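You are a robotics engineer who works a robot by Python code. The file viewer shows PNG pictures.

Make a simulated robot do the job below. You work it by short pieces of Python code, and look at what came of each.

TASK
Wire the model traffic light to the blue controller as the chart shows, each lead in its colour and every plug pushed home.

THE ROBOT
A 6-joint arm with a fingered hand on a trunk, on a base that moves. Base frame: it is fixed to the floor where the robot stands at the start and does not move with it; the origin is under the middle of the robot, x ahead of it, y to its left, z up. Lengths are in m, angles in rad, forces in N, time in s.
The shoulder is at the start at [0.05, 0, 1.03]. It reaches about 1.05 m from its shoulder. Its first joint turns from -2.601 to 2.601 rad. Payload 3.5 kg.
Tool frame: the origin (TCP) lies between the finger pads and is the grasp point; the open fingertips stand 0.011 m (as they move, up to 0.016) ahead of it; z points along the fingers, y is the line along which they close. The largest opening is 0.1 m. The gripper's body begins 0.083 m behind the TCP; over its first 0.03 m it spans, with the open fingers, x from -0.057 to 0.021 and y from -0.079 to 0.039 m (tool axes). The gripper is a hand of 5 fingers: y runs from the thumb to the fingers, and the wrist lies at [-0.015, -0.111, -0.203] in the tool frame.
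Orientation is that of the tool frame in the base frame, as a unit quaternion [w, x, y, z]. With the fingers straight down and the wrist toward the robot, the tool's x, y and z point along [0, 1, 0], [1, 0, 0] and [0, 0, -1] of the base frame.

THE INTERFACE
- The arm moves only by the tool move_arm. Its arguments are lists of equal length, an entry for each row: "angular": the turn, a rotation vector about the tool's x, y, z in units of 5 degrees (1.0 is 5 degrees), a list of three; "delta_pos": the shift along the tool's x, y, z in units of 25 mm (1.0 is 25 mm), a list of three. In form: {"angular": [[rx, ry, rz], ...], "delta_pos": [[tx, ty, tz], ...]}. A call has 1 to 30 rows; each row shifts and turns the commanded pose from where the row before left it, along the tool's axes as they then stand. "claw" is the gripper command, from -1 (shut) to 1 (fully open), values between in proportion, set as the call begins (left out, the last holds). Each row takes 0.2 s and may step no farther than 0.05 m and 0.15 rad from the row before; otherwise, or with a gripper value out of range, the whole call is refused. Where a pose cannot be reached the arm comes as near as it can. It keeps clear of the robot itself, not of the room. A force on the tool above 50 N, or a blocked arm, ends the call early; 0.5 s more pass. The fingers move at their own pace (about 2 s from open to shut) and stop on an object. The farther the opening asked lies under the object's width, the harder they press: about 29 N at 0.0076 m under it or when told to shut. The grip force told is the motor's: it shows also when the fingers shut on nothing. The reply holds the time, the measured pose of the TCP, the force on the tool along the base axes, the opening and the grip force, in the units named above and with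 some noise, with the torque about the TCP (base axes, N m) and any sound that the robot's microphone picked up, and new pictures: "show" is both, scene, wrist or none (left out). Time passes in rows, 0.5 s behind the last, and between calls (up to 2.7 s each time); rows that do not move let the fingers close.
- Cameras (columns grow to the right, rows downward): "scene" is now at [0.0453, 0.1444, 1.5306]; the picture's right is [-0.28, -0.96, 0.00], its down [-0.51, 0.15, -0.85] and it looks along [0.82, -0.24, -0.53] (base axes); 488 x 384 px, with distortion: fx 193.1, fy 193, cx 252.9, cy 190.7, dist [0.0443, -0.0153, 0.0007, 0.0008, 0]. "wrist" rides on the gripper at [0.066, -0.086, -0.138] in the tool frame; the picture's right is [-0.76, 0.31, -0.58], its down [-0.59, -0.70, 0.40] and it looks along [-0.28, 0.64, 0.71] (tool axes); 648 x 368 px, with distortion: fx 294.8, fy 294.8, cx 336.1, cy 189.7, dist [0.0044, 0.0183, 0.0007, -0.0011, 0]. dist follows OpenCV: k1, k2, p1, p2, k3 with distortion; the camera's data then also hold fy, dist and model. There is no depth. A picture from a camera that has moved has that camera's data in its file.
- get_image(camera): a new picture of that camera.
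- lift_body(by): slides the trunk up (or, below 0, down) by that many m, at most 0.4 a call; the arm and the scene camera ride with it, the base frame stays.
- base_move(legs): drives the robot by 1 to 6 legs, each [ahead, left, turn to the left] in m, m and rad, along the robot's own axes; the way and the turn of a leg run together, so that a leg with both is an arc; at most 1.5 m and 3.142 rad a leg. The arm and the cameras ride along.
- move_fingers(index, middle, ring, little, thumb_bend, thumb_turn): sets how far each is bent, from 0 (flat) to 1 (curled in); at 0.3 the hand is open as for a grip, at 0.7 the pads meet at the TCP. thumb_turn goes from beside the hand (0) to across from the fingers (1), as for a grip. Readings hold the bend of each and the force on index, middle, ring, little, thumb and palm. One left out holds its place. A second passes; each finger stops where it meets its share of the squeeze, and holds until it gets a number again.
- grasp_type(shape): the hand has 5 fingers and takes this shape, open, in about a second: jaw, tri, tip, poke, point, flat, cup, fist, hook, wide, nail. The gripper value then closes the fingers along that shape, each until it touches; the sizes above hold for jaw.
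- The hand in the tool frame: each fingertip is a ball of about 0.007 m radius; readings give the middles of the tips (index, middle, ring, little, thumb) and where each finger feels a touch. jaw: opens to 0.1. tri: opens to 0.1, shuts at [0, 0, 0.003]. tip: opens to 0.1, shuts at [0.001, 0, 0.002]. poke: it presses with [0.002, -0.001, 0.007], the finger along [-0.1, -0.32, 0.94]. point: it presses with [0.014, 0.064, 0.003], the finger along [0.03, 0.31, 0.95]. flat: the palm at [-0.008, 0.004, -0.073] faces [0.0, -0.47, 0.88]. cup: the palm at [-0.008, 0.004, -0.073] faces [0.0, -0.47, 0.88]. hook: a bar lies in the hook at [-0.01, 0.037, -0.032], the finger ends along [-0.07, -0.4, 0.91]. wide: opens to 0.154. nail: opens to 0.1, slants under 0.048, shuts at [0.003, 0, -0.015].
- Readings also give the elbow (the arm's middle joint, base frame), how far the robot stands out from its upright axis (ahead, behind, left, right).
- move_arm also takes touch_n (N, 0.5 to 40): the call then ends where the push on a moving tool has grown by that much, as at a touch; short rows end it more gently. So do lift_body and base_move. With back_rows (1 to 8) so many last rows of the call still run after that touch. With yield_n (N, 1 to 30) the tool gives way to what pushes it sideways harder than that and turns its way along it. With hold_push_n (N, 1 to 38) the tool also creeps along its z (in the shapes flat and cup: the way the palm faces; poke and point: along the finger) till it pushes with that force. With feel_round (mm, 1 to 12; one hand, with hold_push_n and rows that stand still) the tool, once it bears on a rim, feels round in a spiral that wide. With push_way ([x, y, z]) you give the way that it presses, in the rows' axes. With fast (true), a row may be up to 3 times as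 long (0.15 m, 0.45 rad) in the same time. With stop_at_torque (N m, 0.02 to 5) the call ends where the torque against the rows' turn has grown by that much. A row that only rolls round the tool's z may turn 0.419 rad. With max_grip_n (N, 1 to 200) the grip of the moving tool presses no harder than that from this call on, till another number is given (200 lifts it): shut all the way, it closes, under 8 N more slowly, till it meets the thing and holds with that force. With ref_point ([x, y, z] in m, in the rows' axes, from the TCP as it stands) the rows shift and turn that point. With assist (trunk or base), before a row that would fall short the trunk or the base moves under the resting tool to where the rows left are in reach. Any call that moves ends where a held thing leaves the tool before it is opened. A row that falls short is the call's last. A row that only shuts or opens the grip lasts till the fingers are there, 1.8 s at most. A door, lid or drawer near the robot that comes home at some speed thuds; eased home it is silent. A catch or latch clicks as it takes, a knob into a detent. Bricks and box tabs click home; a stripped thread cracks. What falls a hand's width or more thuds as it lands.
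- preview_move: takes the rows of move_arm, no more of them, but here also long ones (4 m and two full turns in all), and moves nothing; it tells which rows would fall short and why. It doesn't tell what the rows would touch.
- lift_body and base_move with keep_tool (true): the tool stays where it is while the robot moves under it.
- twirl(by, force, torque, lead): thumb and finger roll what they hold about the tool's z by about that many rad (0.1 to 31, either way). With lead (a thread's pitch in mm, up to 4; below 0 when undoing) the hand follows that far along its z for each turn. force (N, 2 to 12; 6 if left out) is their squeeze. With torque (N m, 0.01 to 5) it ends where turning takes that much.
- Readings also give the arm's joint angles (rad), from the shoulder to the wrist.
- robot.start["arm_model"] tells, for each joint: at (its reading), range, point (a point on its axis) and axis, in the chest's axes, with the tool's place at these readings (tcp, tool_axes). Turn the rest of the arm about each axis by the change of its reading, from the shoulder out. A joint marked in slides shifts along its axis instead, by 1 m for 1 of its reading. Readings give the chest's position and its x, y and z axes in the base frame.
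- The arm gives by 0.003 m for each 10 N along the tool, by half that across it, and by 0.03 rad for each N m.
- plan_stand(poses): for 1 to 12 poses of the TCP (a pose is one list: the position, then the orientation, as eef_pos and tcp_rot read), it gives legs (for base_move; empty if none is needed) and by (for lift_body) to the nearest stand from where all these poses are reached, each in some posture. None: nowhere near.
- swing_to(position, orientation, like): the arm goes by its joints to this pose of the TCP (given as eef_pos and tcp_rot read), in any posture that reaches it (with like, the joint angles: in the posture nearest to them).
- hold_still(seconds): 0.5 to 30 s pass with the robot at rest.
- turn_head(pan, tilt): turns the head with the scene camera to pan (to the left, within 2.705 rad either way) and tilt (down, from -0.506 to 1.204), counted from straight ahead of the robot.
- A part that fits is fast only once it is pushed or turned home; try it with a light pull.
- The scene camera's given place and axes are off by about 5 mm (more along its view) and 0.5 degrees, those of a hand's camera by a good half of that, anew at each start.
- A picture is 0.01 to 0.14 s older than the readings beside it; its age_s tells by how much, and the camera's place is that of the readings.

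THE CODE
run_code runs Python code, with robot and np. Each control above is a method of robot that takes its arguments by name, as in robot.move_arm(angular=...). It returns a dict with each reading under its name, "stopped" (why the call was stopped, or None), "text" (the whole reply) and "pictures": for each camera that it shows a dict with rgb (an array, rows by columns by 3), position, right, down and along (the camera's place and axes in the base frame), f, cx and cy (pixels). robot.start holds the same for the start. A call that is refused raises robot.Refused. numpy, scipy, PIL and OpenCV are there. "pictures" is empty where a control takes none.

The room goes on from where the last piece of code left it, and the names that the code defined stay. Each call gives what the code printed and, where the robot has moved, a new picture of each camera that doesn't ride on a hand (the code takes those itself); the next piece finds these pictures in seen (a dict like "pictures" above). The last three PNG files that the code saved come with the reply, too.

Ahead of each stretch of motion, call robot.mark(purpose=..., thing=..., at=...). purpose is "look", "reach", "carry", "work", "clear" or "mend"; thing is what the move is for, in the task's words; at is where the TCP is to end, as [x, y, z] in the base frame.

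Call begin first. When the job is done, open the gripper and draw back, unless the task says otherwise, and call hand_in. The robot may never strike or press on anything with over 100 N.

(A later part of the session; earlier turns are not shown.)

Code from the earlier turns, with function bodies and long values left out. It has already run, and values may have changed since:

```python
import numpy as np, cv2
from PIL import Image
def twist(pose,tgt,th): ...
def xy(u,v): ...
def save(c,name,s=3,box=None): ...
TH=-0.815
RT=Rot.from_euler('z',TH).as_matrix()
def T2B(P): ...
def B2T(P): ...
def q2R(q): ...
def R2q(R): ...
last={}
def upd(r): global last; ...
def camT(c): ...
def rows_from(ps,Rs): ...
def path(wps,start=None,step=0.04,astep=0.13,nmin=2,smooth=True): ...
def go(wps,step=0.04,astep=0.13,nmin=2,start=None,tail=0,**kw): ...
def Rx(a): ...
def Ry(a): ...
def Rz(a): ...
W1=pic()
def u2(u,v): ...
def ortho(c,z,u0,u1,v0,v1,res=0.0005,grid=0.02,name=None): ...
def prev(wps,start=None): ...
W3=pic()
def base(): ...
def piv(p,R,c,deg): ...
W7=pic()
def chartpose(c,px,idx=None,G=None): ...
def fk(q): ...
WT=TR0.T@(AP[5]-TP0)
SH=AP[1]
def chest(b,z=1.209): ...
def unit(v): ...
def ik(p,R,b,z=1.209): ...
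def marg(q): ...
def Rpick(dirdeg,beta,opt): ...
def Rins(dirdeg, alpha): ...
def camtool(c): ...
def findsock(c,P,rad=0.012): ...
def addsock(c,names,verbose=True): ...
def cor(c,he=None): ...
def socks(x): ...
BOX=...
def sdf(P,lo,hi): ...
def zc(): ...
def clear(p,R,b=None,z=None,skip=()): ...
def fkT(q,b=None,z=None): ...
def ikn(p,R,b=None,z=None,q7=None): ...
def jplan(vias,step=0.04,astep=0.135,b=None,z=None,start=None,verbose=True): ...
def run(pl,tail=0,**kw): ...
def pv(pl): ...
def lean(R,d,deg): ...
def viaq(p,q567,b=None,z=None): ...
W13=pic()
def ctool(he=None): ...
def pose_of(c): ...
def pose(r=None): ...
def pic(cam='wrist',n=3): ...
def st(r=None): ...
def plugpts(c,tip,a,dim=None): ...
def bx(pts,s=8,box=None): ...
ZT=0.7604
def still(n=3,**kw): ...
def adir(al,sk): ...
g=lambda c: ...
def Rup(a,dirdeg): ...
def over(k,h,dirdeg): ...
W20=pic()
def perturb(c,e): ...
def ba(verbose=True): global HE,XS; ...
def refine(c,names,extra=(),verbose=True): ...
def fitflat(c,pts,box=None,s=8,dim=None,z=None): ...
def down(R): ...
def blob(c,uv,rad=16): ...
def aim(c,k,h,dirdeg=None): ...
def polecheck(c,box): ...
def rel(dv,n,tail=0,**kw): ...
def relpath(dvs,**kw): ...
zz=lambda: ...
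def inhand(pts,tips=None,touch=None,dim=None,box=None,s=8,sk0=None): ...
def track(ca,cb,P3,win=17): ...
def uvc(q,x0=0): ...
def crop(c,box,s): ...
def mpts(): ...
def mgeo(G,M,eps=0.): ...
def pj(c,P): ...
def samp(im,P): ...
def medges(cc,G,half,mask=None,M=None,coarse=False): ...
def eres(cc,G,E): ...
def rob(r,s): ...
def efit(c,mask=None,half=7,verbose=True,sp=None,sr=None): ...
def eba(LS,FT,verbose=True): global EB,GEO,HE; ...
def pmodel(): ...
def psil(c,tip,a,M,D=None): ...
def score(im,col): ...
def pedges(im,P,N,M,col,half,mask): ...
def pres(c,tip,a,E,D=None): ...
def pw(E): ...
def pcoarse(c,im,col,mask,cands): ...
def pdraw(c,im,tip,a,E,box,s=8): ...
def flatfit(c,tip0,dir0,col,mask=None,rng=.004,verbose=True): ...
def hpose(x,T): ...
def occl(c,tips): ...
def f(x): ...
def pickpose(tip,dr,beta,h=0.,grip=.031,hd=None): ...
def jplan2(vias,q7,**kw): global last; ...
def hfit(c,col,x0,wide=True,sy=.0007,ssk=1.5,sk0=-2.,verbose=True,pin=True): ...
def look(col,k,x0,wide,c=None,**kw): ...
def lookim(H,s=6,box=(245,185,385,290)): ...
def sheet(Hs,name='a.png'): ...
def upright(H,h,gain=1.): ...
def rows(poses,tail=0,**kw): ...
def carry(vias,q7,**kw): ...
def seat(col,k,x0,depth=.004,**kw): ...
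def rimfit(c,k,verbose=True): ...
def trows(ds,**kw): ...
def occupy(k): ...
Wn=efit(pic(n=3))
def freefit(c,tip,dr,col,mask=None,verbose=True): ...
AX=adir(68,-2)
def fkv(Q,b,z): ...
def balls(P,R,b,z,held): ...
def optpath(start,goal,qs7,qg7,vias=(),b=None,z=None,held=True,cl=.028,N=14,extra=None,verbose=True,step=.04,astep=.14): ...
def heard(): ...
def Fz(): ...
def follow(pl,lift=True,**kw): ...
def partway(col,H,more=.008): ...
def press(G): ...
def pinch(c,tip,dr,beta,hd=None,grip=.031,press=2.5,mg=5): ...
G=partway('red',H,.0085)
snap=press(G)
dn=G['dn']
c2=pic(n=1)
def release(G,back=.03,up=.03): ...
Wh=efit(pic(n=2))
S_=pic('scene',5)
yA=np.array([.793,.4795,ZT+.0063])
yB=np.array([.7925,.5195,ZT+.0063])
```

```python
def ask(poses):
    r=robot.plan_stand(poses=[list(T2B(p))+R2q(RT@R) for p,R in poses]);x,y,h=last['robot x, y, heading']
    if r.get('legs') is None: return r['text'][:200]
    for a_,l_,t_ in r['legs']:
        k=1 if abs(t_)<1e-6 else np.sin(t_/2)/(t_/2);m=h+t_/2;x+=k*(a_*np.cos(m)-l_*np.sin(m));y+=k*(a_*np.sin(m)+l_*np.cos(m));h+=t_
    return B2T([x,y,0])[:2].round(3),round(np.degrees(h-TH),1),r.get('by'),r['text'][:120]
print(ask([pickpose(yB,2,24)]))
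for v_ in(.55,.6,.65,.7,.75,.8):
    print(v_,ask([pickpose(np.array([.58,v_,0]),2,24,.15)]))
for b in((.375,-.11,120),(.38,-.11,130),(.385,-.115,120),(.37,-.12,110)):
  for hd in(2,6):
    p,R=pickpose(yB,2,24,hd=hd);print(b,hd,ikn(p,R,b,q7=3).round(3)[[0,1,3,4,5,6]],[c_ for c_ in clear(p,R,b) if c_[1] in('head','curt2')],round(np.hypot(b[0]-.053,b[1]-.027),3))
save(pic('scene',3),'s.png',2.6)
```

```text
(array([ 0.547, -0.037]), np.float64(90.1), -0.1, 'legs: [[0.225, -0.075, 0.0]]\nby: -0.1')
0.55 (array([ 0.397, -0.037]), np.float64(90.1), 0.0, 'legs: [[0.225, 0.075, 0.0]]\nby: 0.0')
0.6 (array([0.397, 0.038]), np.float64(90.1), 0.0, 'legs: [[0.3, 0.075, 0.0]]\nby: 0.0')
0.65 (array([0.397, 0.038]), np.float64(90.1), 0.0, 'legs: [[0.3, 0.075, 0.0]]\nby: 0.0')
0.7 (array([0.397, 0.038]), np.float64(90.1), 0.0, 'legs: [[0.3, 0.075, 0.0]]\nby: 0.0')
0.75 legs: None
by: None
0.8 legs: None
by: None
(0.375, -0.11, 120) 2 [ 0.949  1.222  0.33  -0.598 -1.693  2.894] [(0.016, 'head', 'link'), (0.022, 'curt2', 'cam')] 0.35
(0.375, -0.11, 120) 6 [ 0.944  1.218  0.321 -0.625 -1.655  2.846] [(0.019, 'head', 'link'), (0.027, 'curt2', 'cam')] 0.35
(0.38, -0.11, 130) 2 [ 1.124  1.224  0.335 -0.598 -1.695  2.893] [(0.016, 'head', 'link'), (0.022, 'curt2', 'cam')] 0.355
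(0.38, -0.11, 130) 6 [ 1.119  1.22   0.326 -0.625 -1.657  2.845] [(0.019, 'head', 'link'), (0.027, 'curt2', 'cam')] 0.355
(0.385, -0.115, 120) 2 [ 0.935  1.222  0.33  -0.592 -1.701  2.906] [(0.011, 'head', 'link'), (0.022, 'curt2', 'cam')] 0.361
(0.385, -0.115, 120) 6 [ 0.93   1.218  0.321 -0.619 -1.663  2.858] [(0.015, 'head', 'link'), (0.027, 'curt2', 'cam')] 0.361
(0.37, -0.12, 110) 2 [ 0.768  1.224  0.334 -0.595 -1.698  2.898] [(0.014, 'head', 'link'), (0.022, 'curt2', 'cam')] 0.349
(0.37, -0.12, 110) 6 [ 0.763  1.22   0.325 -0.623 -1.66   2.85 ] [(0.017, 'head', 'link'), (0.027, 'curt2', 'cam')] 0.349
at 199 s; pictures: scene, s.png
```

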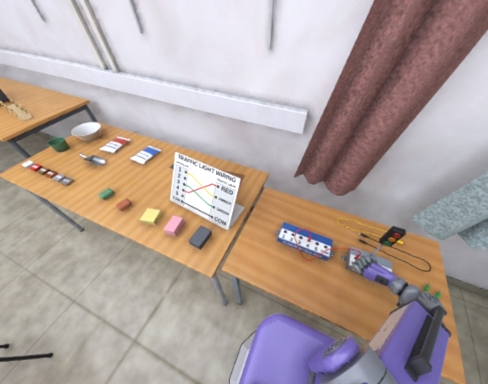

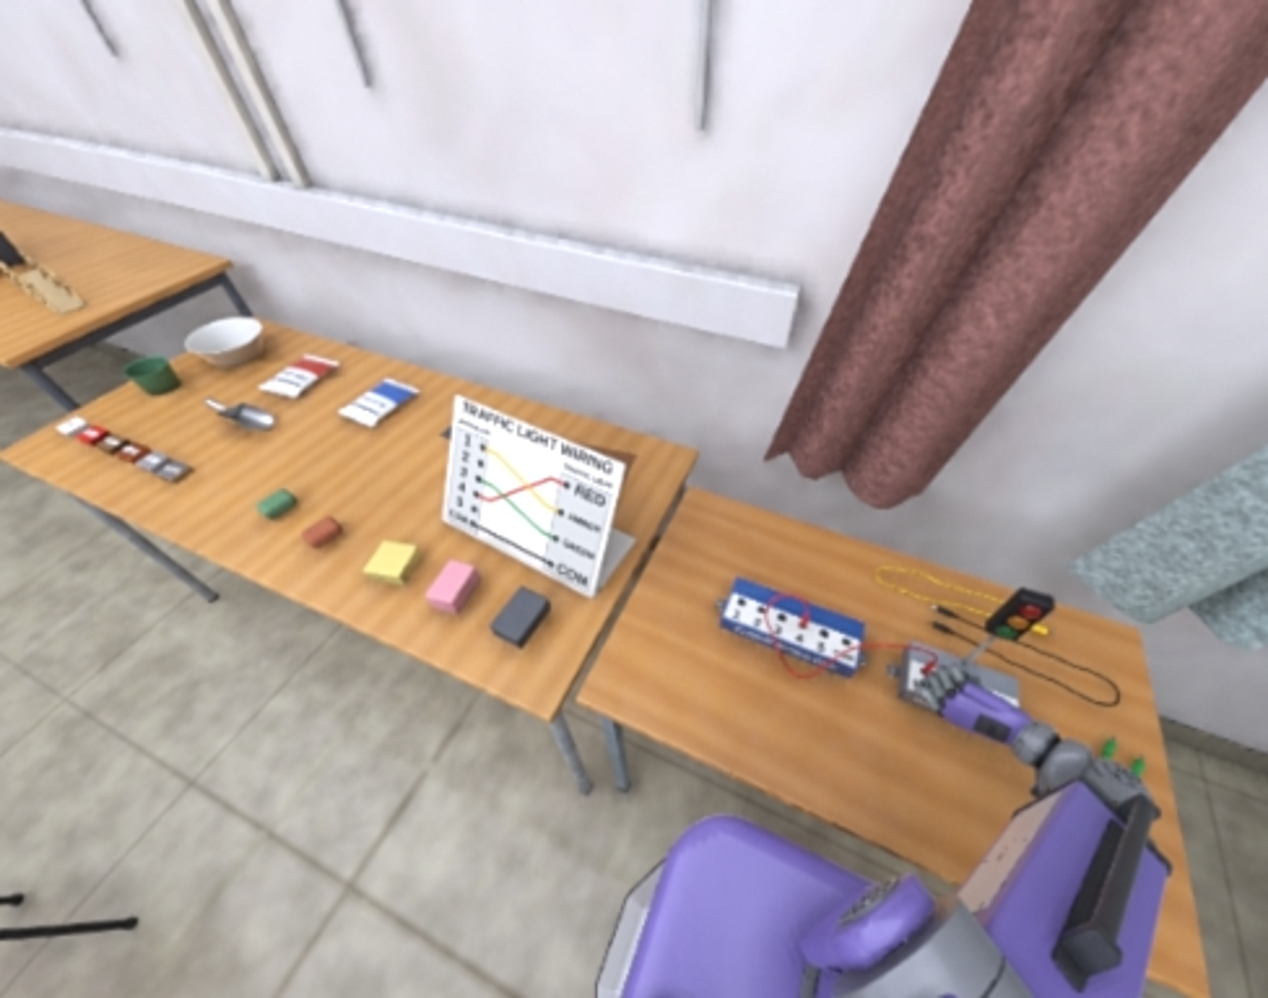

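```python
def gridon(c,bb,zs=(.5,.76,.9),s=2):
    im=np.array(Image.fromarray(c['rgb']).resize((648*s,368*s),Image.BICUBIC))
    for dv,col in((0,(0,255,0)),(.1,(255,255,0))):
        for du in(-.3,-.2,-.1,0,.1,.2):
            q=pj(c,[[bb[0]+du,bb[1]+dv,z_] for z_ in np.linspace(.3,1.1,9)])*s
            for i in range(8):
                if abs(q[i:i+2]).max()<5000: cv2.line(im,tuple(q[i].astype(int)),tuple(q[i+1].astype(int)),col,1)
    return im
im1=gridon(cor(W20),(.598,-.228));im2=gridon(cor(W13),(.598,-.228))
Image.fromarray(np.vstack([im1[:380],im2[:380]])).save('a.png')
save(W3,'b.png',2);save(W7,'c.png',2)
```

```text
at 199 s; pictures: a.png, b.png, c.png
```

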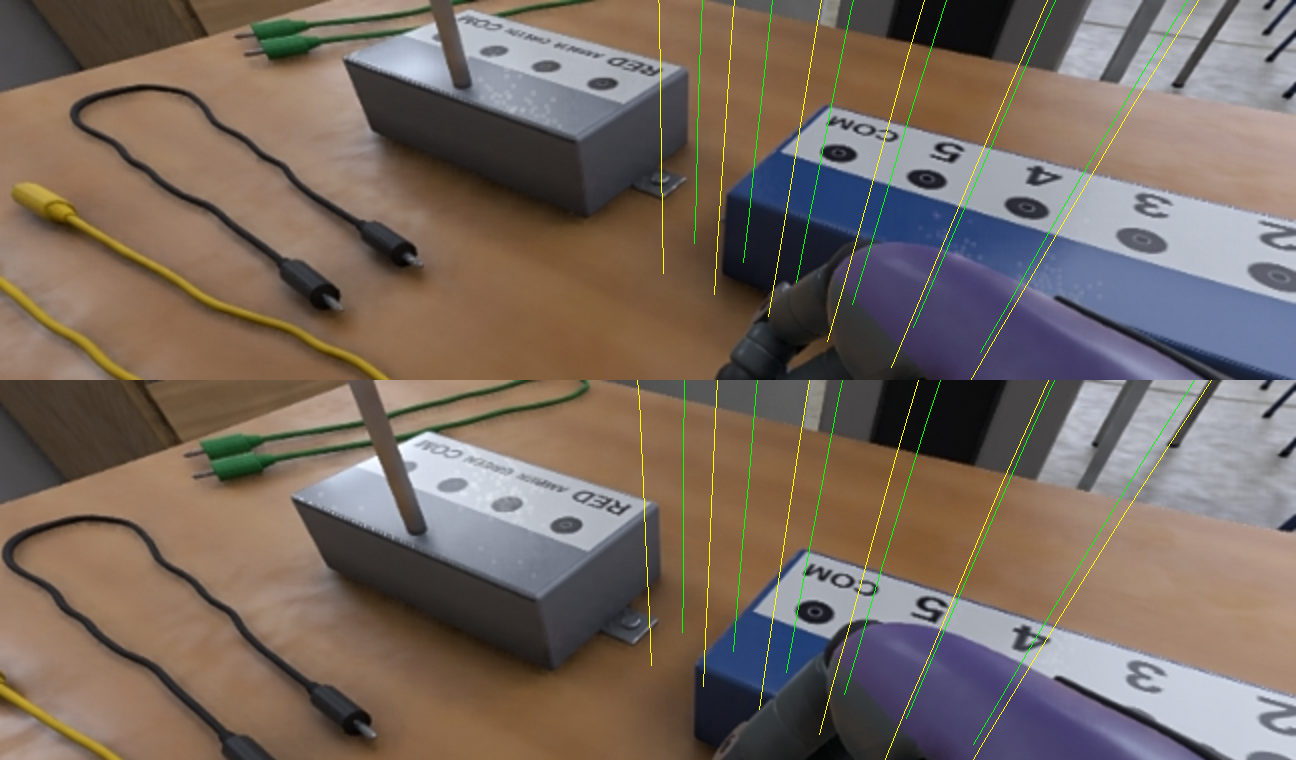

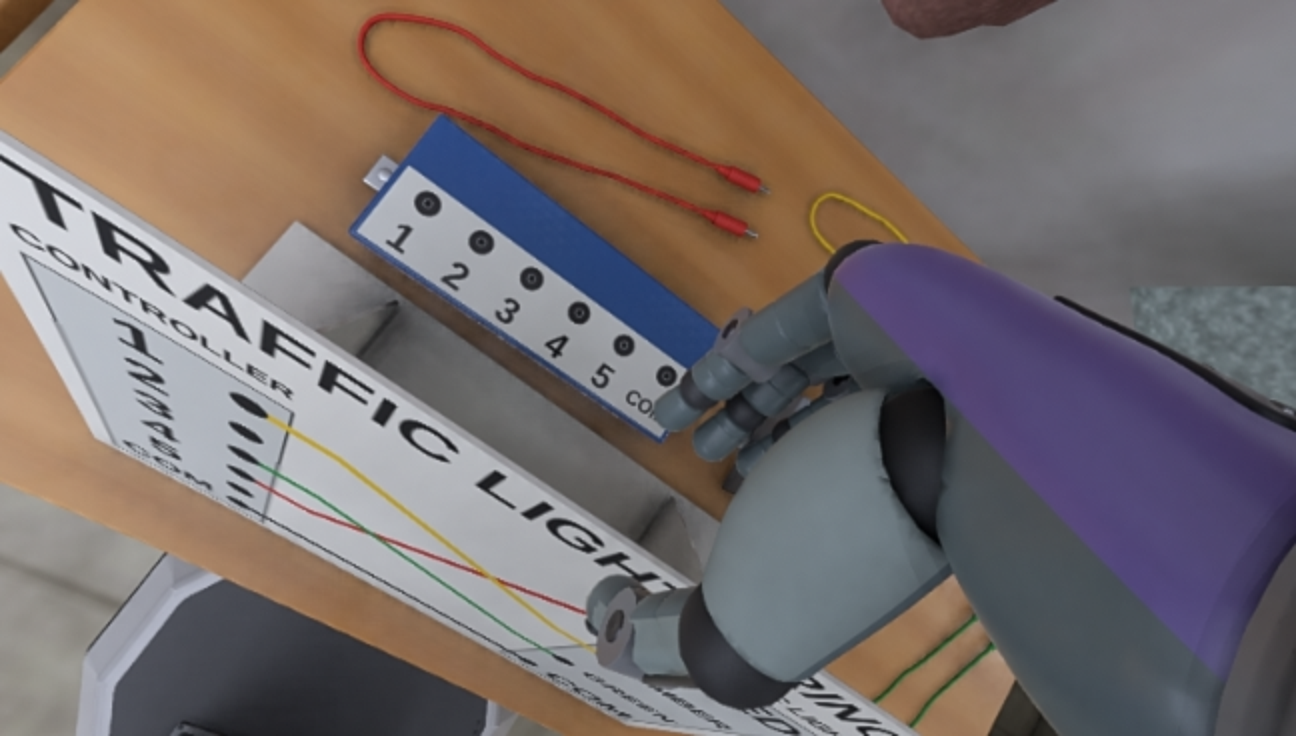

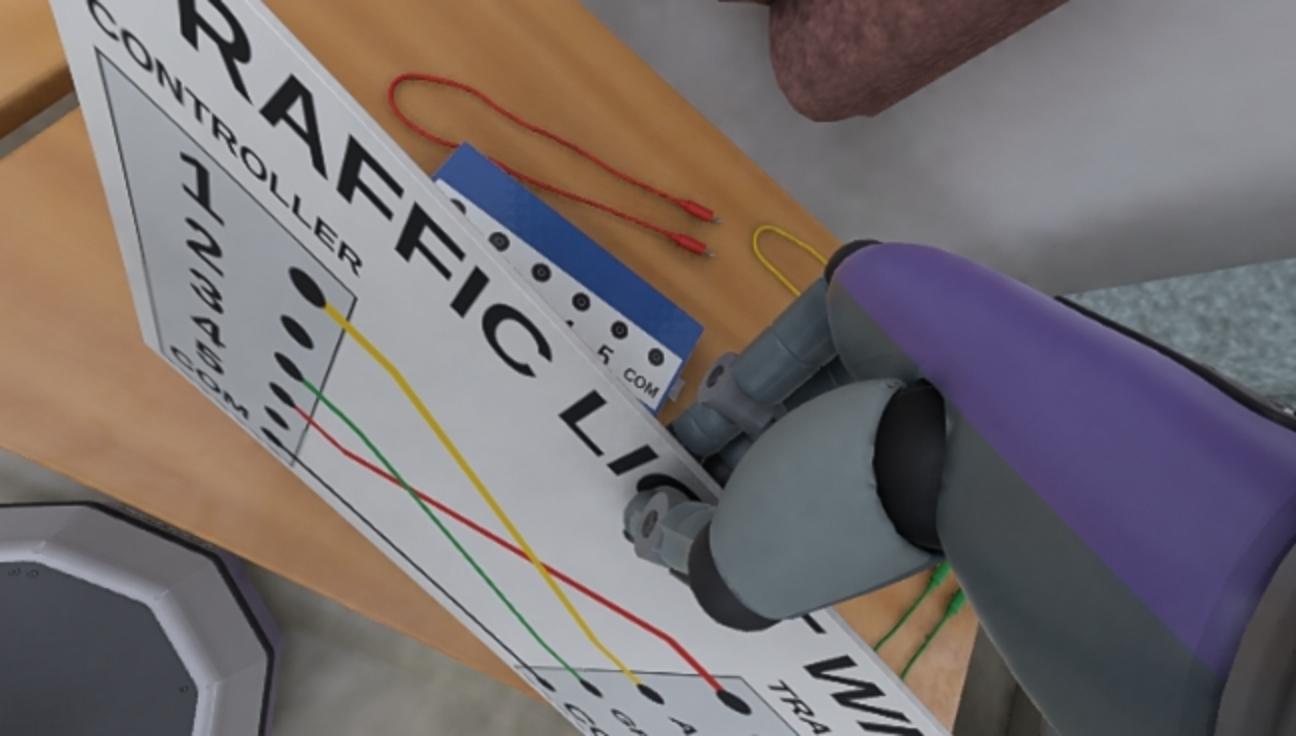

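```python
a1=ortho(cor(W3),.27,-.3,.5,-.5,.1,.001,.05);a2=ortho(cor(W7),.27,-.3,.5,-.5,.1,.001,.05)
Image.fromarray(np.hstack([a1,a2])).save('a.png')
allp=[(k,v) for k,v in globals().items() if isinstance(v,dict) and 'rgb' in v and v.get('f',999)<250]
print([(k,np.round(v['position'],2).tolist(),np.round(v['along'],2).tolist()) for k,v in allp])
```

```text
[('S0', [0.05, 0.14, 1.53], [0.82, -0.24, -0.53]), ('S1', [0.0, 0.1, 1.51], [0.37, -0.59, -0.72]), ('S2', [0.23, 0.04, 1.69], [-0.17, -0.67, -0.72]), ('S3', [0.32, 0.09, 1.68], [0.6, -0.27, -0.75]), ('S4', [0.24, -0.25, 1.68], [-0.02, 0.66, -0.75]), ('S5', [0.22, -0.31, 1.68], [-0.26, 0.61, -0.75]), ('S0t', [-0.65, -0.34, 1.53], [0.73, 0.43, -0.53]), ('S1t', [-0.65, -0.41, 1.51], [0.68, -0.13, -0.72]), ('S3t', [-0.42, -0.18, 1.68], [0.61, 0.26, -0.75]), ('S6', [-0.1, -0.36, 1.68], [-0.26, 0.61, -0.75]), ('S7', [-0.1, -0.36, 1.68], [-0.26, 0.61, -0.75]), ('S8', [0.31, -0.19, 1.68], [-0.26, 0.61, -0.75]), ('S9', [0.4, -0.2, 1.68], [-0.26, 0.61, -0.75]), ('S10', [0.4, -0.2, 1.68], [-0.26, 0.61, -0.75]), ('S_', [0.27, -0.23, 1.68], [-0.26, 0.61, -0.75])]
at 199 s; pictures: a.png
```

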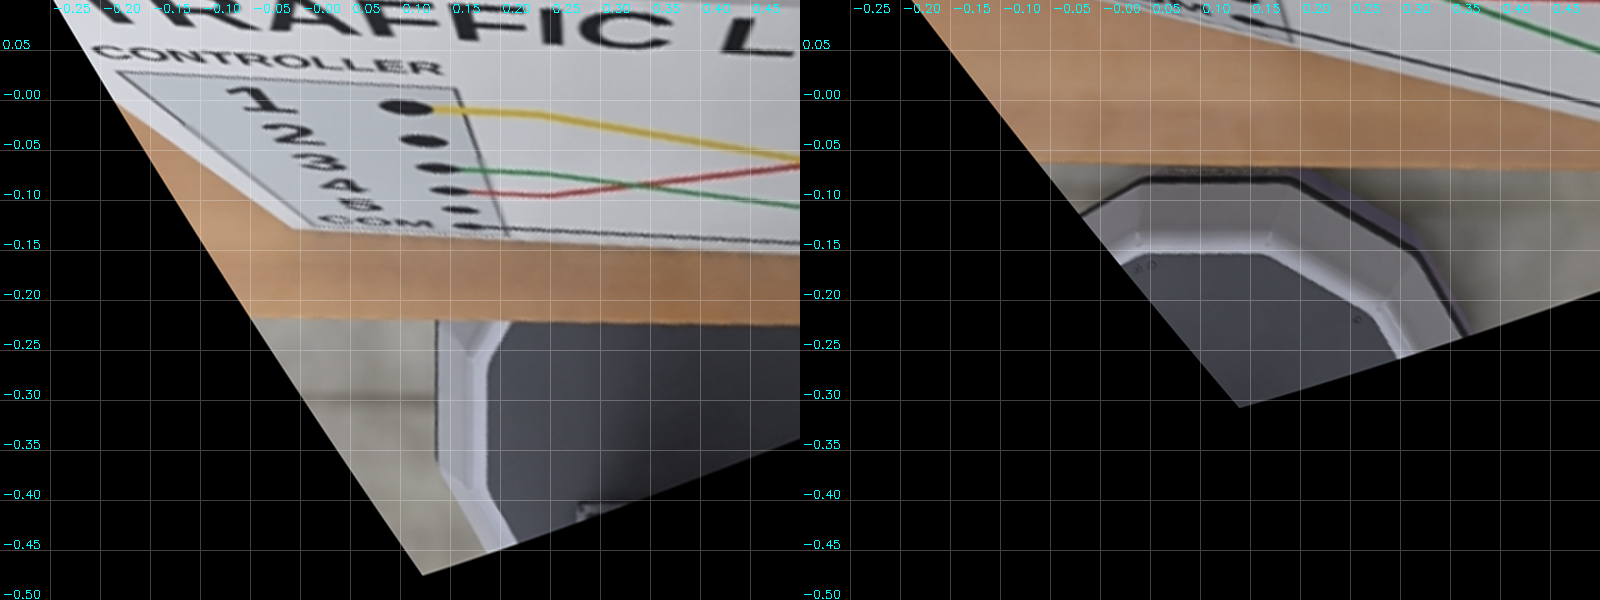

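```python
for b in((.385,-.08,90),(.395,-.04,90),(.40,0,90),(.385,-.08,120),(.395,-.05,120),(.39,-.06,135)):
  for t_ in(yB,yA):
    p,R=pickpose(t_,2,25,hd=4);print(b,ikn(p,R,b,q7=3).round(3)[[0,1,3,4,5,6]],[c_ for c_ in clear(p,R,b) if c_[1] in('head','pole')],round(np.hypot(b[0]-.053,b[1]-.027),3))
Wm=cor(Wh)
ortho(cor(W1),.2965*0+1.05,.58,.67,.27,.36,.0002,.01,'a.png');
```

```text
(0.385, -0.08, 90) [ 0.396  1.196  0.28  -0.612 -1.665  2.914] [(0.012, 'head', 'link'), (0.062, 'pole', 'link')] 0.349
(0.385, -0.08, 90) [ 0.42   1.178  0.246 -0.622 -1.638  2.907] [(0.003, 'head', 'link'), (0.048, 'pole', 'link')] 0.349
(0.395, -0.04, 90) [ 0.406  1.175  0.243 -0.615 -1.644  2.919] [(0.015, 'head', 'link'), (0.068, 'pole', 'link')] 0.349
(0.395, -0.04, 90) [ 0.431  1.155  0.209 -0.626 -1.613  2.911] [(0.004, 'head', 'link'), (0.053, 'pole', 'link')] 0.349
(0.4, 0, 90) [ 0.423  1.154  0.207 -0.622 -1.616  2.918] [(0.02, 'head', 'link'), (0.075, 'pole', 'link')] 0.348
(0.4, 0, 90) [ 0.452  1.131  0.174 -0.634 -1.583  2.91 ] [(0.011, 'head', 'link'), (0.061, 'pole', 'link')] 0.348
(0.385, -0.08, 120) [ 0.948  1.203  0.295 -0.625 -1.657  2.888] [(0.019, 'head', 'link'), (0.066, 'pole', 'link')] 0.349
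(0.385, -0.08, 120) [ 0.972  1.186  0.262 -0.634 -1.629  2.88 ] [(0.01, 'head', 'link'), (0.052, 'pole', 'link')] 0.349
(0.395, -0.05, 120) [ 0.952  1.188  0.266 -0.626 -1.642  2.894] [(0.022, 'head', 'link'), (0.07, 'pole', 'link')] 0.351
(0.395, -0.05, 120) [ 0.978  1.169  0.233 -0.637 -1.613  2.885] [(0.011, 'head', 'link'), (0.055, 'pole', 'link')] 0.351
(0.39, -0.06, 135) [ 1.223  1.199  0.287 -0.631 -1.646  2.88 ] [(0.023, 'head', 'link'), (0.069, 'pole', 'link')] 0.348
(0.39, -0.06, 135) [ 1.249  1.182  0.254 -0.641 -1.618  2.872] [(0.014, 'head', 'link'), (0.055, 'pole', 'link')] 0.348
at 199 s; pictures: a.png
```

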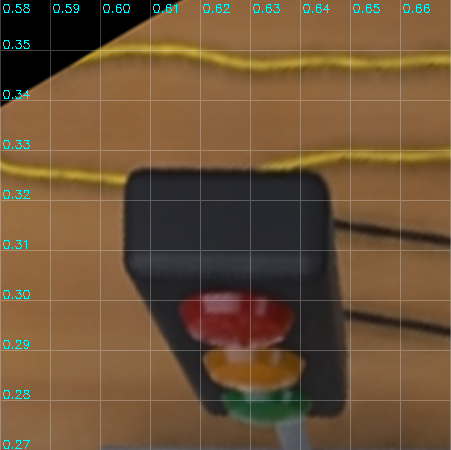

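```python
def sweep(q,b0,b1,n=9,held=False,z=None):
    """clearances while the base drives one leg with the arm at rest"""
    z=z or zc();th0,th1=np.radians(b0[2]),np.radians(b1[2]);a_,l_,t_=twist((b0[0],b0[1],th0),np.array(b1[:2]),th1);out=[]
    for s_ in np.linspace(0,1,n):
        k=1 if abs(t_*s_)<1e-6 else np.sin(t_*s_/2)/(t_*s_/2);m=th0+t_*s_/2
        b=(b0[0]+k*s_*(a_*np.cos(m)-l_*np.sin(m)),b0[1]+k*s_*(a_*np.sin(m)+l_*np.cos(m)),np.degrees(th0+t_*s_));p,R=fkT(np.array(q),b,z)
        print('  ',np.round(b,3),p.round(3),clear(p,R,b,z)[:2],'legs',round(min(np.hypot(b[0]-.053,b[1]-.027),np.hypot(b[0]-.908,b[1]-.028)),3))
def drive(b,**kw):
    r=upd(robot.base_move(legs=[twist(last['robot x, y, heading'],xy(b[0],b[1]),TH+np.radians(b[2]))],**kw));st();print('base',base(),zc());return r
BOX['head']=([.604,.297,.945],[.646,.327,1.05])
BOX['archR']=([.44,.255,.80],[.572,.29,.915]);BOX['arch4']=([.275,.24,.80],[.355,.31,.915])
bY=(.392,-.08,120);qI=np.array([.93,1.5,0,.13,-.5,-1.62,2.85])
sweep(qI,base(),bY)
pI=fkT(qI);pl1=optpath(pose(),pI,2.84,2.85,held=False,verbose=2,N=10)
pY=pickpose(yB,2,25,.013,hd=3.5);print(ikn(*pY,bY,q7=3))
pl2=optpath(fkT(qI,bY),pY,2.85,2.9,b=bY,held=False,verbose=2,N=8)
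```

```text
[ 0.473 -0.262 90.126] [1.037 0.067 0.965] [(0.211, 'table', 'ring'), (0.28, 'head', 'link')] legs 0.51
   [ 0.468 -0.237 93.86 ] [1.01  0.127 0.965] [(0.207, 'table', 'ring'), (0.231, 'head', 'link')] legs 0.492
   [ 0.462 -0.213 97.595] [0.979 0.186 0.965] [(0.185, 'head', 'link'), (0.206, 'table', 'ring')] legs 0.474
   [  0.454  -0.189 101.329] [0.944 0.243 0.965] [(0.141, 'head', 'link'), (0.206, 'table', 'ring')] legs 0.455
   [  0.444  -0.166 105.063] [0.905 0.297 0.965] [(0.105, 'head', 'link'), (0.191, 'pole', 'palm')] legs 0.436
   [  0.433  -0.143 108.797] [0.863 0.349 0.965] [(0.082, 'head', 'link'), (0.149, 'pole', 'palm')] legs 0.417
   [  0.421  -0.121 112.532] [0.817 0.398 0.965] [(0.076, 'head', 'link'), (0.116, 'pole', 'palm')] legs 0.397
   [  0.407  -0.1   116.266] [0.769 0.444 0.965] [(0.076, 'head', 'palm'), (0.103, 'pole', 'palm')] legs 0.376
   [  0.392  -0.08  120.   ] [0.717 0.486 0.965] [(0.098, 'head', 'palm'), (0.116, 'pole', 'palm')] legs 0.355
opt rows 14 margin 0.04 clear [('tlb', 0.052, 0), ('pole', 0.049, 0), ('plugRED', 0.03, 0), ('archR', 0.005, 0)]
   [0.568 0.26  0.864] [ 0.02  0.   -1.  ] [0.73 0.12 0.95] [ 0.66  1.02  0.01  1.28 -1.48  2.85]
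   [0.623 0.238 0.871] [ 0.17 -0.09 -0.98] [0.78 0.12 1.  ] [ 0.74  1.13  0.02  1.05 -1.55  2.91]
   [0.696 0.208 0.883] [ 0.37 -0.21 -0.9 ] [0.83 0.12 1.05] [ 0.82  1.26  0.03  0.77 -1.63  2.96]
   [0.768 0.178 0.896] [ 0.56 -0.31 -0.77] [0.86 0.12 1.1 ] [ 0.86  1.36  0.05  0.5  -1.69  2.96]
   [0.841 0.148 0.913] [ 0.72 -0.39 -0.58] [0.89 0.13 1.14] [ 0.89  1.44  0.07  0.23 -1.73  2.94]
   [0.912 0.118 0.931] [ 0.84 -0.42 -0.35] [0.92 0.14 1.16] [ 0.9   1.49  0.09 -0.04 -1.72  2.9 ]
   [0.984 0.089 0.95 ] [ 0.9  -0.42 -0.1 ] [0.94 0.15 1.17] [ 0.91  1.5   0.11 -0.3  -1.68  2.87]
   [1.037 0.067 0.965] [ 0.92 -0.39  0.09] [0.96 0.15 1.17] [ 0.93  1.5   0.13 -0.5  -1.62  2.85]
[ 0.9396  1.2184  0.      0.2889 -0.6185 -1.6781  2.8925]
opt rows 7 margin 0.093 clear [('table', 0.013, 7), ('head', 0.024, 7), ('curt2', 0.026, 7)]
   [0.717 0.486 0.965] [0.99 0.12 0.09] [0.61 0.52 1.17] [ 0.93  1.5   0.13 -0.5  -1.62  2.85]
   [0.723 0.5   0.915] [0.99 0.12 0.09] [0.61 0.56 1.11] [ 0.92  1.42  0.17 -0.54 -1.64  2.88]
   [0.734 0.516 0.847] [0.99 0.11 0.08] [0.62 0.6  1.03] [ 0.91  1.32  0.23 -0.59 -1.67  2.9 ]
   [0.755 0.521 0.781] [0.99 0.1  0.06] [0.65 0.62 0.96] [ 0.92  1.23  0.28 -0.62 -1.68  2.9 ]
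at 199 s; pictures: none, as the robot has not moved
```

```python
bY=(.40,-.018,90);qI=np.array([.42,1.45,0,.075,-.52,-1.58,2.87])
sweep(qI,base(),bY,6)
pI=fkT(qI);pl1=optpath(pose(),pI,2.84,2.85,vias=[viaq([.72,.21,.92],[.5,-1.5,2.9])],held=False,verbose=2,N=10)
pY=pickpose(yB,2,25,.013,hd=3.5);print(ikn(*pY,bY,q7=3))
pl2=optpath(fkT(qI,bY),pY,2.85,2.9,b=bY,held=False,verbose=2,N=8)
```

```text
[ 0.473 -0.262 90.126] [0.809 0.252 0.944] [(0.049, 'head', 'adp'), (0.115, 'pole', 'palm')] legs 0.51
   [ 0.458 -0.213 90.101] [0.795 0.3   0.944] [(0.035, 'head', 'adp'), (0.089, 'pole', 'palm')] legs 0.471
   [ 0.444 -0.165 90.076] [0.78  0.349 0.944] [(0.03, 'head', 'palm'), (0.069, 'pole', 'palm')] legs 0.435
   [ 0.429 -0.116 90.051] [0.766 0.398 0.944] [(0.04, 'head', 'palm'), (0.064, 'pole', 'palm')] legs 0.402
   [ 0.415 -0.067 90.025] [0.752 0.447 0.944] [(0.066, 'head', 'link'), (0.085, 'pole', 'palm')] legs 0.374
   [ 0.4   -0.018 90.   ] [0.737 0.495 0.944] [(0.084, 'head', 'link'), (0.105, 'curt2', 'cam')] legs 0.35
opt rows 15 margin 0.06 clear [('tlb', 0.052, 0), ('pole', 0.049, 0), ('head', 0.049, 15), ('plugRED', 0.03, 0), ('archR', 0.005, 0)]
   [0.568 0.26  0.864] [ 0.02  0.   -1.  ] [0.73 0.12 0.95] [ 0.66  1.02  0.01  1.28 -1.48  2.85]
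   [0.595 0.247 0.871] [ 0.18 -0.05 -0.98] [0.75 0.13 0.99] [ 0.69  1.12  0.01  1.07 -1.53  2.87]
   [0.628 0.237 0.881] [ 0.41 -0.1  -0.91] [0.76 0.15 1.05] [ 0.68  1.23  0.01  0.81 -1.56  2.9 ]
   [0.658 0.231 0.892] [ 0.62 -0.12 -0.77] [0.76 0.17 1.09] [ 0.64  1.33  0.01  0.56 -1.57  2.92]
   [0.689 0.228 0.905] [ 0.8  -0.11 -0.59] [0.74 0.19 1.13] [ 0.59  1.4   0.02  0.31 -1.57  2.93]
   [0.723 0.231 0.917] [ 0.92 -0.07 -0.38] [0.73 0.22 1.15] [ 0.53  1.45  0.03  0.06 -1.58  2.92]
   [0.761 0.239 0.929] [ 0.99 -0.   -0.16] [0.71 0.26 1.15] [ 0.47  1.47  0.05 -0.2  -1.59  2.9 ]
   [0.799 0.249 0.941] [0.99 0.09 0.05] [0.7  0.28 1.15] [ 0.43  1.46  0.07 -0.46 -1.59  2.88]
[ 0.4127  1.181   0.      0.2182 -0.6148 -1.649   2.9168]
opt rows 6 margin 0.067 clear [('table', 0.014, 6), ('head', 0.02, 6), ('curt2', 0.026, 6)]
   [0.737 0.495 0.944] [0.99 0.11 0.1 ] [0.62 0.53 1.14] [ 0.42  1.45  0.07 -0.52 -1.58  2.87]
   [0.737 0.508 0.89 ] [0.99 0.11 0.1 ] [0.62 0.57 1.08] [ 0.39  1.36  0.12 -0.56 -1.61  2.91]
   [0.743 0.52  0.817] [0.99 0.11 0.09] [0.63 0.61 1.  ] [ 0.38  1.24  0.18 -0.6  -1.64  2.93]
   [0.765 0.518 0.767] [0.99 0.1  0.05] [0.66 0.62 0.94] [ 0.41  1.18  0.22 -0.61 -1.65  2.92]
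at 199 s; pictures: none, as the robot has not moved
```

```python
qI=np.array([.43,1.49,0,.075,-.52,-1.58,2.87]);pI=fkT(qI)
pl1=optpath(pose(),pI,2.84,2.85,vias=[viaq([.72,.21,.92],[.5,-1.5,2.9])],held=False,N=10)
robot.mark(purpose='reach',thing='yellow lead plug',at=T2B(pY[0]).tolist())
r=follow(pl1,lift=False);st()
if not r['stopped']: r=drive(bY)
Wn=efit(pic(n=3));save(Wn,'w.png',2);S_=pic('scene',3);save(S_,'s.png',2.6)
ty=[flatfit(Wn,t_,2,'yellow',rng=.006) for t_ in(yA,yB)]
```

```text
opt rows 15 margin 0.051 clear [('tlb', 0.052, 0), ('pole', 0.049, 0), ('plugRED', 0.03, 0), ('archR', 0.005, 0)]
stop None t 202.4 p [0.8173 0.2571 0.9638] rd [ 1.8 -2.8  0.8] F [ 0.  -1.3  0. ] w 0.0236 gf 0.0 ff [0.0, 0.1, 0.0, 0.0, 0.0, 0.0] q [0.44, 1.489, 0.0, 0.072, -0.513, -1.571, 2.862]
stop None t 204.6 p [0.7431 0.4995 0.9638] rd [ 3.8 -0.3 -0.9] F [0.3 0.2 0.5] w 0.0236 gf 0.0 ff [0.0, 0.0, 0.1, 0.1, 0.0, 0.1] q [0.438, 1.487, 0.0, 0.072, -0.517, -1.573, 2.866]
base [ 0.3988 -0.0171 89.9544] 1.209
efit n 30 inl 1.0 med 0.05 tcp shift [ 0.9  0.6 -0.2] rot [ 1.4 -2.1  3.2]
flat tip [0.7943 0.479  0.7666] dir 0.4 n [ 9  9  0 14  3] mean res [0.46, -0.0, None, 0.51, 0.4]
flat tip [0.7932 0.5204 0.7666] dir 1.1 n [16 10  0 14  3] mean res [0.15, -0.02, None, 0.46, 0.24]
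at 205 s; pictures: scene, w.png, s.png
```

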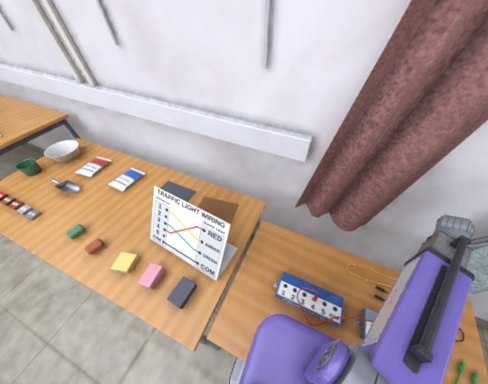

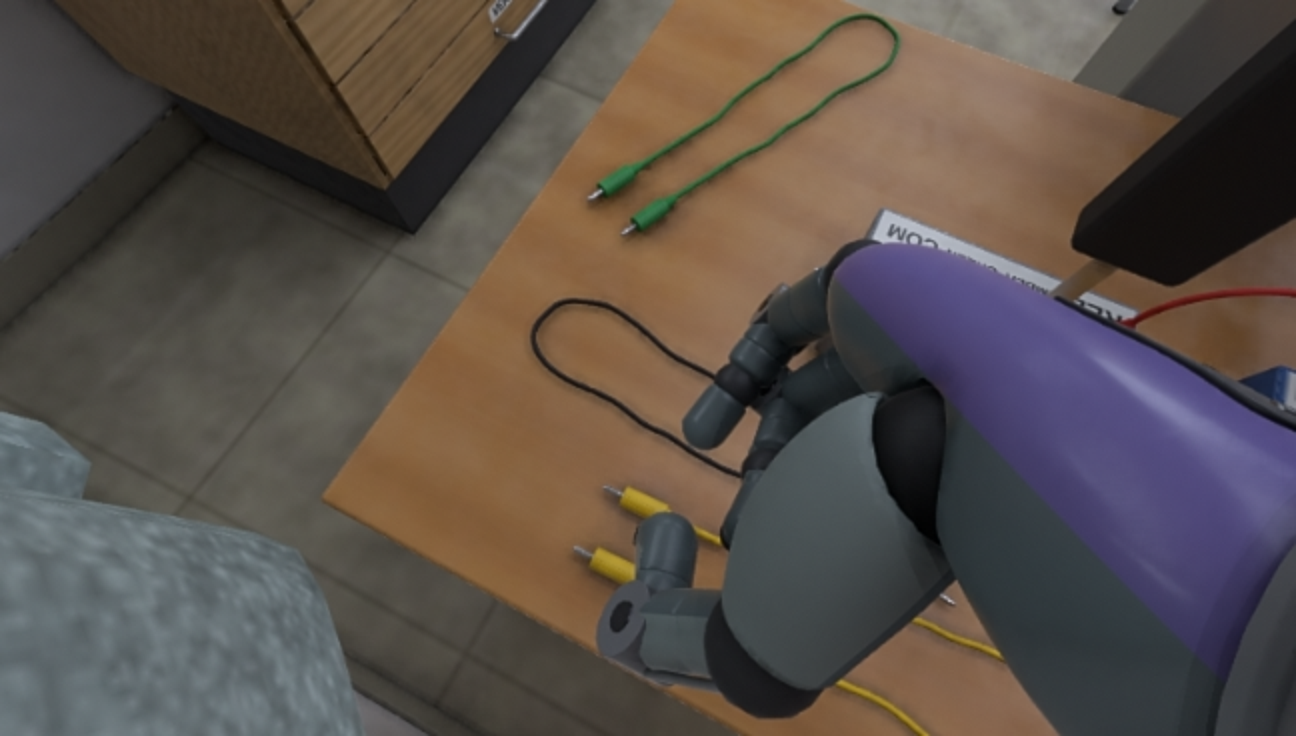

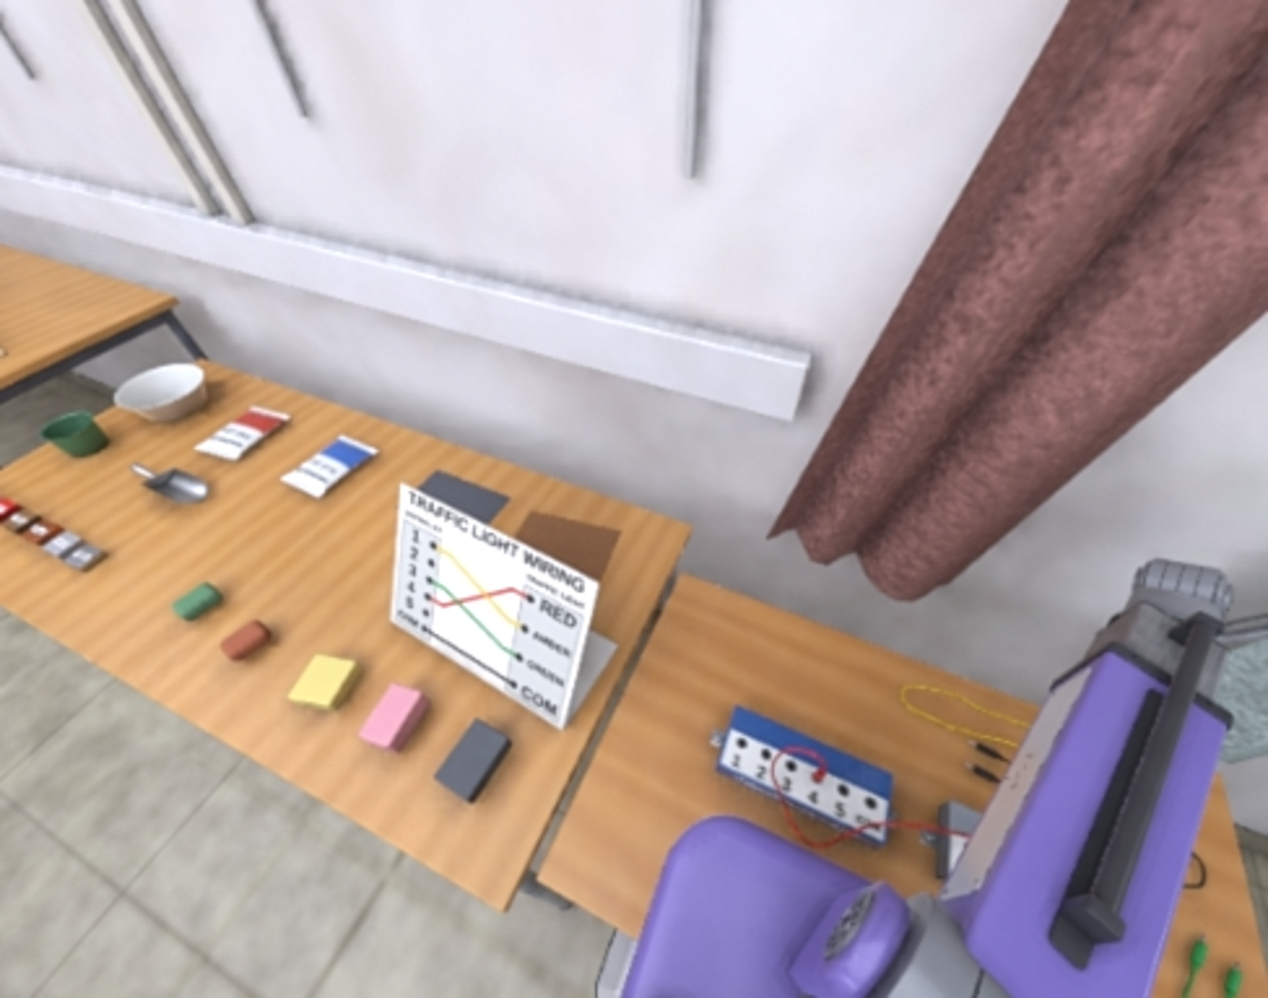

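```python
c_,C_=chest(base(),zc());sh=c_+C_@SH;p,R=pose();w_=p+R@WT;e1=unit(w_-sh);e2=unit(np.cross([0,0,1.],e1));e3=np.cross(e1,e2);print(sh,w_)
S_=pic('scene',6);bxx=(340,200,488,384);im=crop(S_,bxx,6)
def lk(x,y,z): return ((pj(S_,sh+x*e1+y*e2+z*e3)[0]-bxx[:2]+.5)*6).astype(int)
for hw,col in((.05,(0,255,0)),(.065,(255,255,0))):
    for x in(.2,.3,.4):
        q=[lk(x,hw,-hw),lk(x,hw,hw),lk(x,-hw,hw)]
        for i in range(2): cv2.line(im,tuple(q[i]),tuple(q[i+1]),col,1)
cv2.line(im,tuple(lk(.1,0,0)),tuple(lk(np.linalg.norm(w_-sh),0,0)),(255,0,0),1)
Image.fromarray(im).save('a.png')
```

```text
[0.3989 0.0321 1.2094] [0.6283 0.5322 1.1625]
at 205 s; pictures: a.png
```

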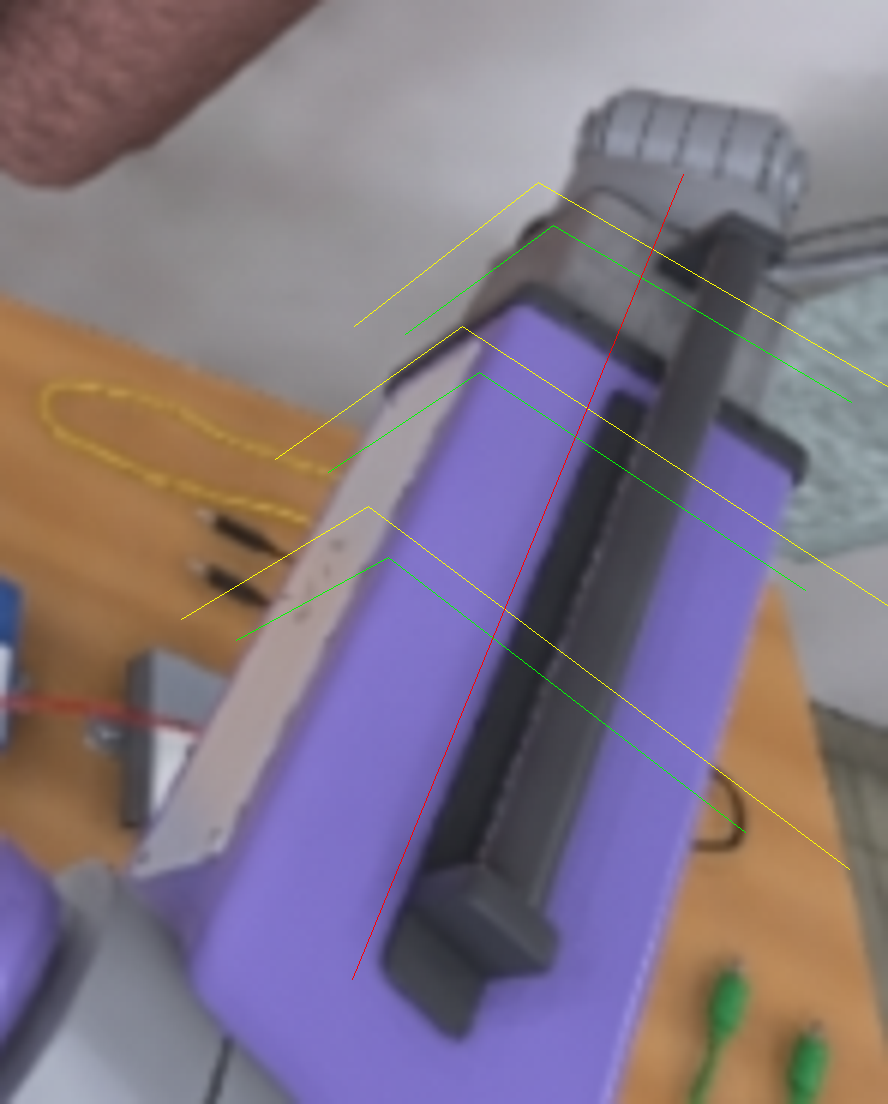

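```python
def linkgap(p,R,b=None):
    c_,C_=chest(base() if b is None else b,zc());sh=c_+C_@SH;w_=p+R@WT;e1=unit(w_-sh);e2=unit(np.cross([0,0,1.],e1));e3=np.cross(e1,e2)
    X=np.array([[u_,v_,z_] for u_ in(.604,.646) for v_ in(.297,.327) for z_ in np.linspace(.945,1.05,22)])-sh
    return round(float(np.hypot(np.maximum(abs(X@e2)-.047,0),np.maximum(abs(X@e3)-.047,0)).min()),3)
yB=ty[1][0];yA=ty[0][0];dY=1.5
print(linkgap(*pickpose(yB,dY,25,hd=3.5)),linkgap(*pickpose(yA,dY,25,hd=3.5)),linkgap(*pickpose(yA,dY,27,hd=8)))
bA=(.45,-.275,90);qM=np.array([.13,1.40,0,.015,.15,-1.35,2.85])
print(fkT(qM)[0],fkT(qM)[1]@AX);sweep(qM,base(),bA,7)
p,R=pickpose(yB,dY,25,hd=3.5)
plY1=optpath((p+[0,0,.018],R),fkT(qM),2.9,2.85,verbose=2,N=10)
tgA=over('AMB',.017,117);print(ikn(*tgA,bA))
plY2=optpath(fkT(qM,bA),tgA,2.85,2.85,b=bA,verbose=2,N=10)
```

```text
0.022 0.011 0.016
[0.4416 0.567  0.9005] [ 0.8405  0.3957 -0.37  ]
   [ 0.399 -0.017 89.954] [0.442 0.567 0.9  ] [(0.056, 'curt', 'thumb'), (0.131, 'table', 'idx')] legs 0.349
   [ 0.407 -0.06  89.962] [0.45  0.524 0.9  ] [(0.099, 'curt', 'thumb'), (0.129, 'head', 'link')] legs 0.365
   [ 0.416 -0.103 89.97 ] [0.458 0.481 0.9  ] [(0.108, 'archR', 'palm'), (0.113, 'head', 'link')] legs 0.385
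   [ 0.424 -0.146 89.977] [0.467 0.438 0.9  ] [(0.069, 'archR', 'palm'), (0.087, 'head', 'cam')] legs 0.41
   [ 0.433 -0.189 89.985] [0.475 0.395 0.9  ] [(0.034, 'archR', 'idx'), (0.045, 'head', 'cam')] legs 0.437
   [ 0.441 -0.232 89.992] [0.484 0.352 0.9  ] [(-0.006, 'archR', 'idx'), (0.012, 'head', 'cam')] legs 0.467
   [ 0.45  -0.275 90.   ] [0.492 0.309 0.9  ] [(-0.023, 'archR', 'idx'), (0.003, 'head', 'cam')] legs 0.499
opt rows 10 margin 0.074 clear [('table', 0.018, 0), ('head', 0.021, 0), ('curt', 0.049, 6), ('curt2', 0.025, 0)]
   [0.795 0.522 0.786] [0.99 0.1  0.05] [0.66 0.62 0.95] [ 0.41  1.19  0.22 -0.62 -1.65  2.91]
   [0.742 0.531 0.805] [ 0.99  0.12 -0.04] [0.62 0.61 0.99] [ 0.37  1.23  0.18 -0.48 -1.62  2.89]
   [0.671 0.543 0.829] [ 0.97  0.18 -0.15] [0.58 0.59 1.04] [ 0.31  1.29  0.13 -0.31 -1.56  2.88]
   [0.6   0.554 0.853] [ 0.94  0.25 -0.24] [0.53 0.56 1.08] [ 0.25  1.34  0.08 -0.14 -1.5   2.87]
   [0.528 0.564 0.878] [ 0.89  0.33 -0.32] [0.49 0.53 1.11] [ 0.18  1.38  0.04  0.03 -1.42  2.86]
   [0.473 0.572 0.897] [ 0.84  0.4  -0.37] [0.46 0.52 1.13] [ 0.13  1.4   0.01  0.15 -1.35  2.85]
[ 0.6865  1.0893  0.      0.1066  1.1983 -1.6642  2.8722]
opt rows 15 margin 0.06 clear [('table', 0.06, 15), ('tlb', 0.015, 15), ('pole', 0.016, 15), ('head', 0.003, 0), ('plugRED', 0.02, 15), ('archR', -0.023, 0)]
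   [0.524 0.314 0.897] [ 0.84  0.4  -0.37] [0.51 0.26 1.13] [ 0.13  1.4   0.01  0.15 -1.35  2.85]
   [0.525 0.325 0.944] [ 0.8   0.33 -0.5 ] [0.55 0.26 1.17] [ 0.2   1.49  0.02  0.32 -1.44  2.88]
   [0.526 0.314 0.959] [ 0.68  0.26 -0.69] [0.6  0.25 1.17] [ 0.3   1.5   0.02  0.56 -1.52  2.88]
   [0.531 0.296 0.968] [ 0.5   0.21 -0.84] [0.65 0.22 1.16] [ 0.42  1.46  0.01  0.8  -1.6   2.88]
   [0.54  0.269 0.96 ] [ 0.27  0.17 -0.95] [0.7  0.19 1.11] [ 0.54  1.37  0.01  1.02 -1.7   2.85]
   [0.56  0.235 0.943] [ 0.02  0.15 -0.99] [0.75 0.15 1.05] [ 0.68  1.25  0.02  1.19 -1.83  2.83]
   [0.599 0.232 0.892] [-0.18  0.11 -0.98] [0.81 0.14 0.96] [ 0.77  1.12  0.09  1.29 -1.94  2.83]
   [0.609 0.269 0.833] [-0.06  0.03 -1.  ] [0.8  0.17 0.94] [ 0.72  1.09  0.11  1.22 -1.75  2.86]
at 205 s; pictures: none, as the robot has not moved
```

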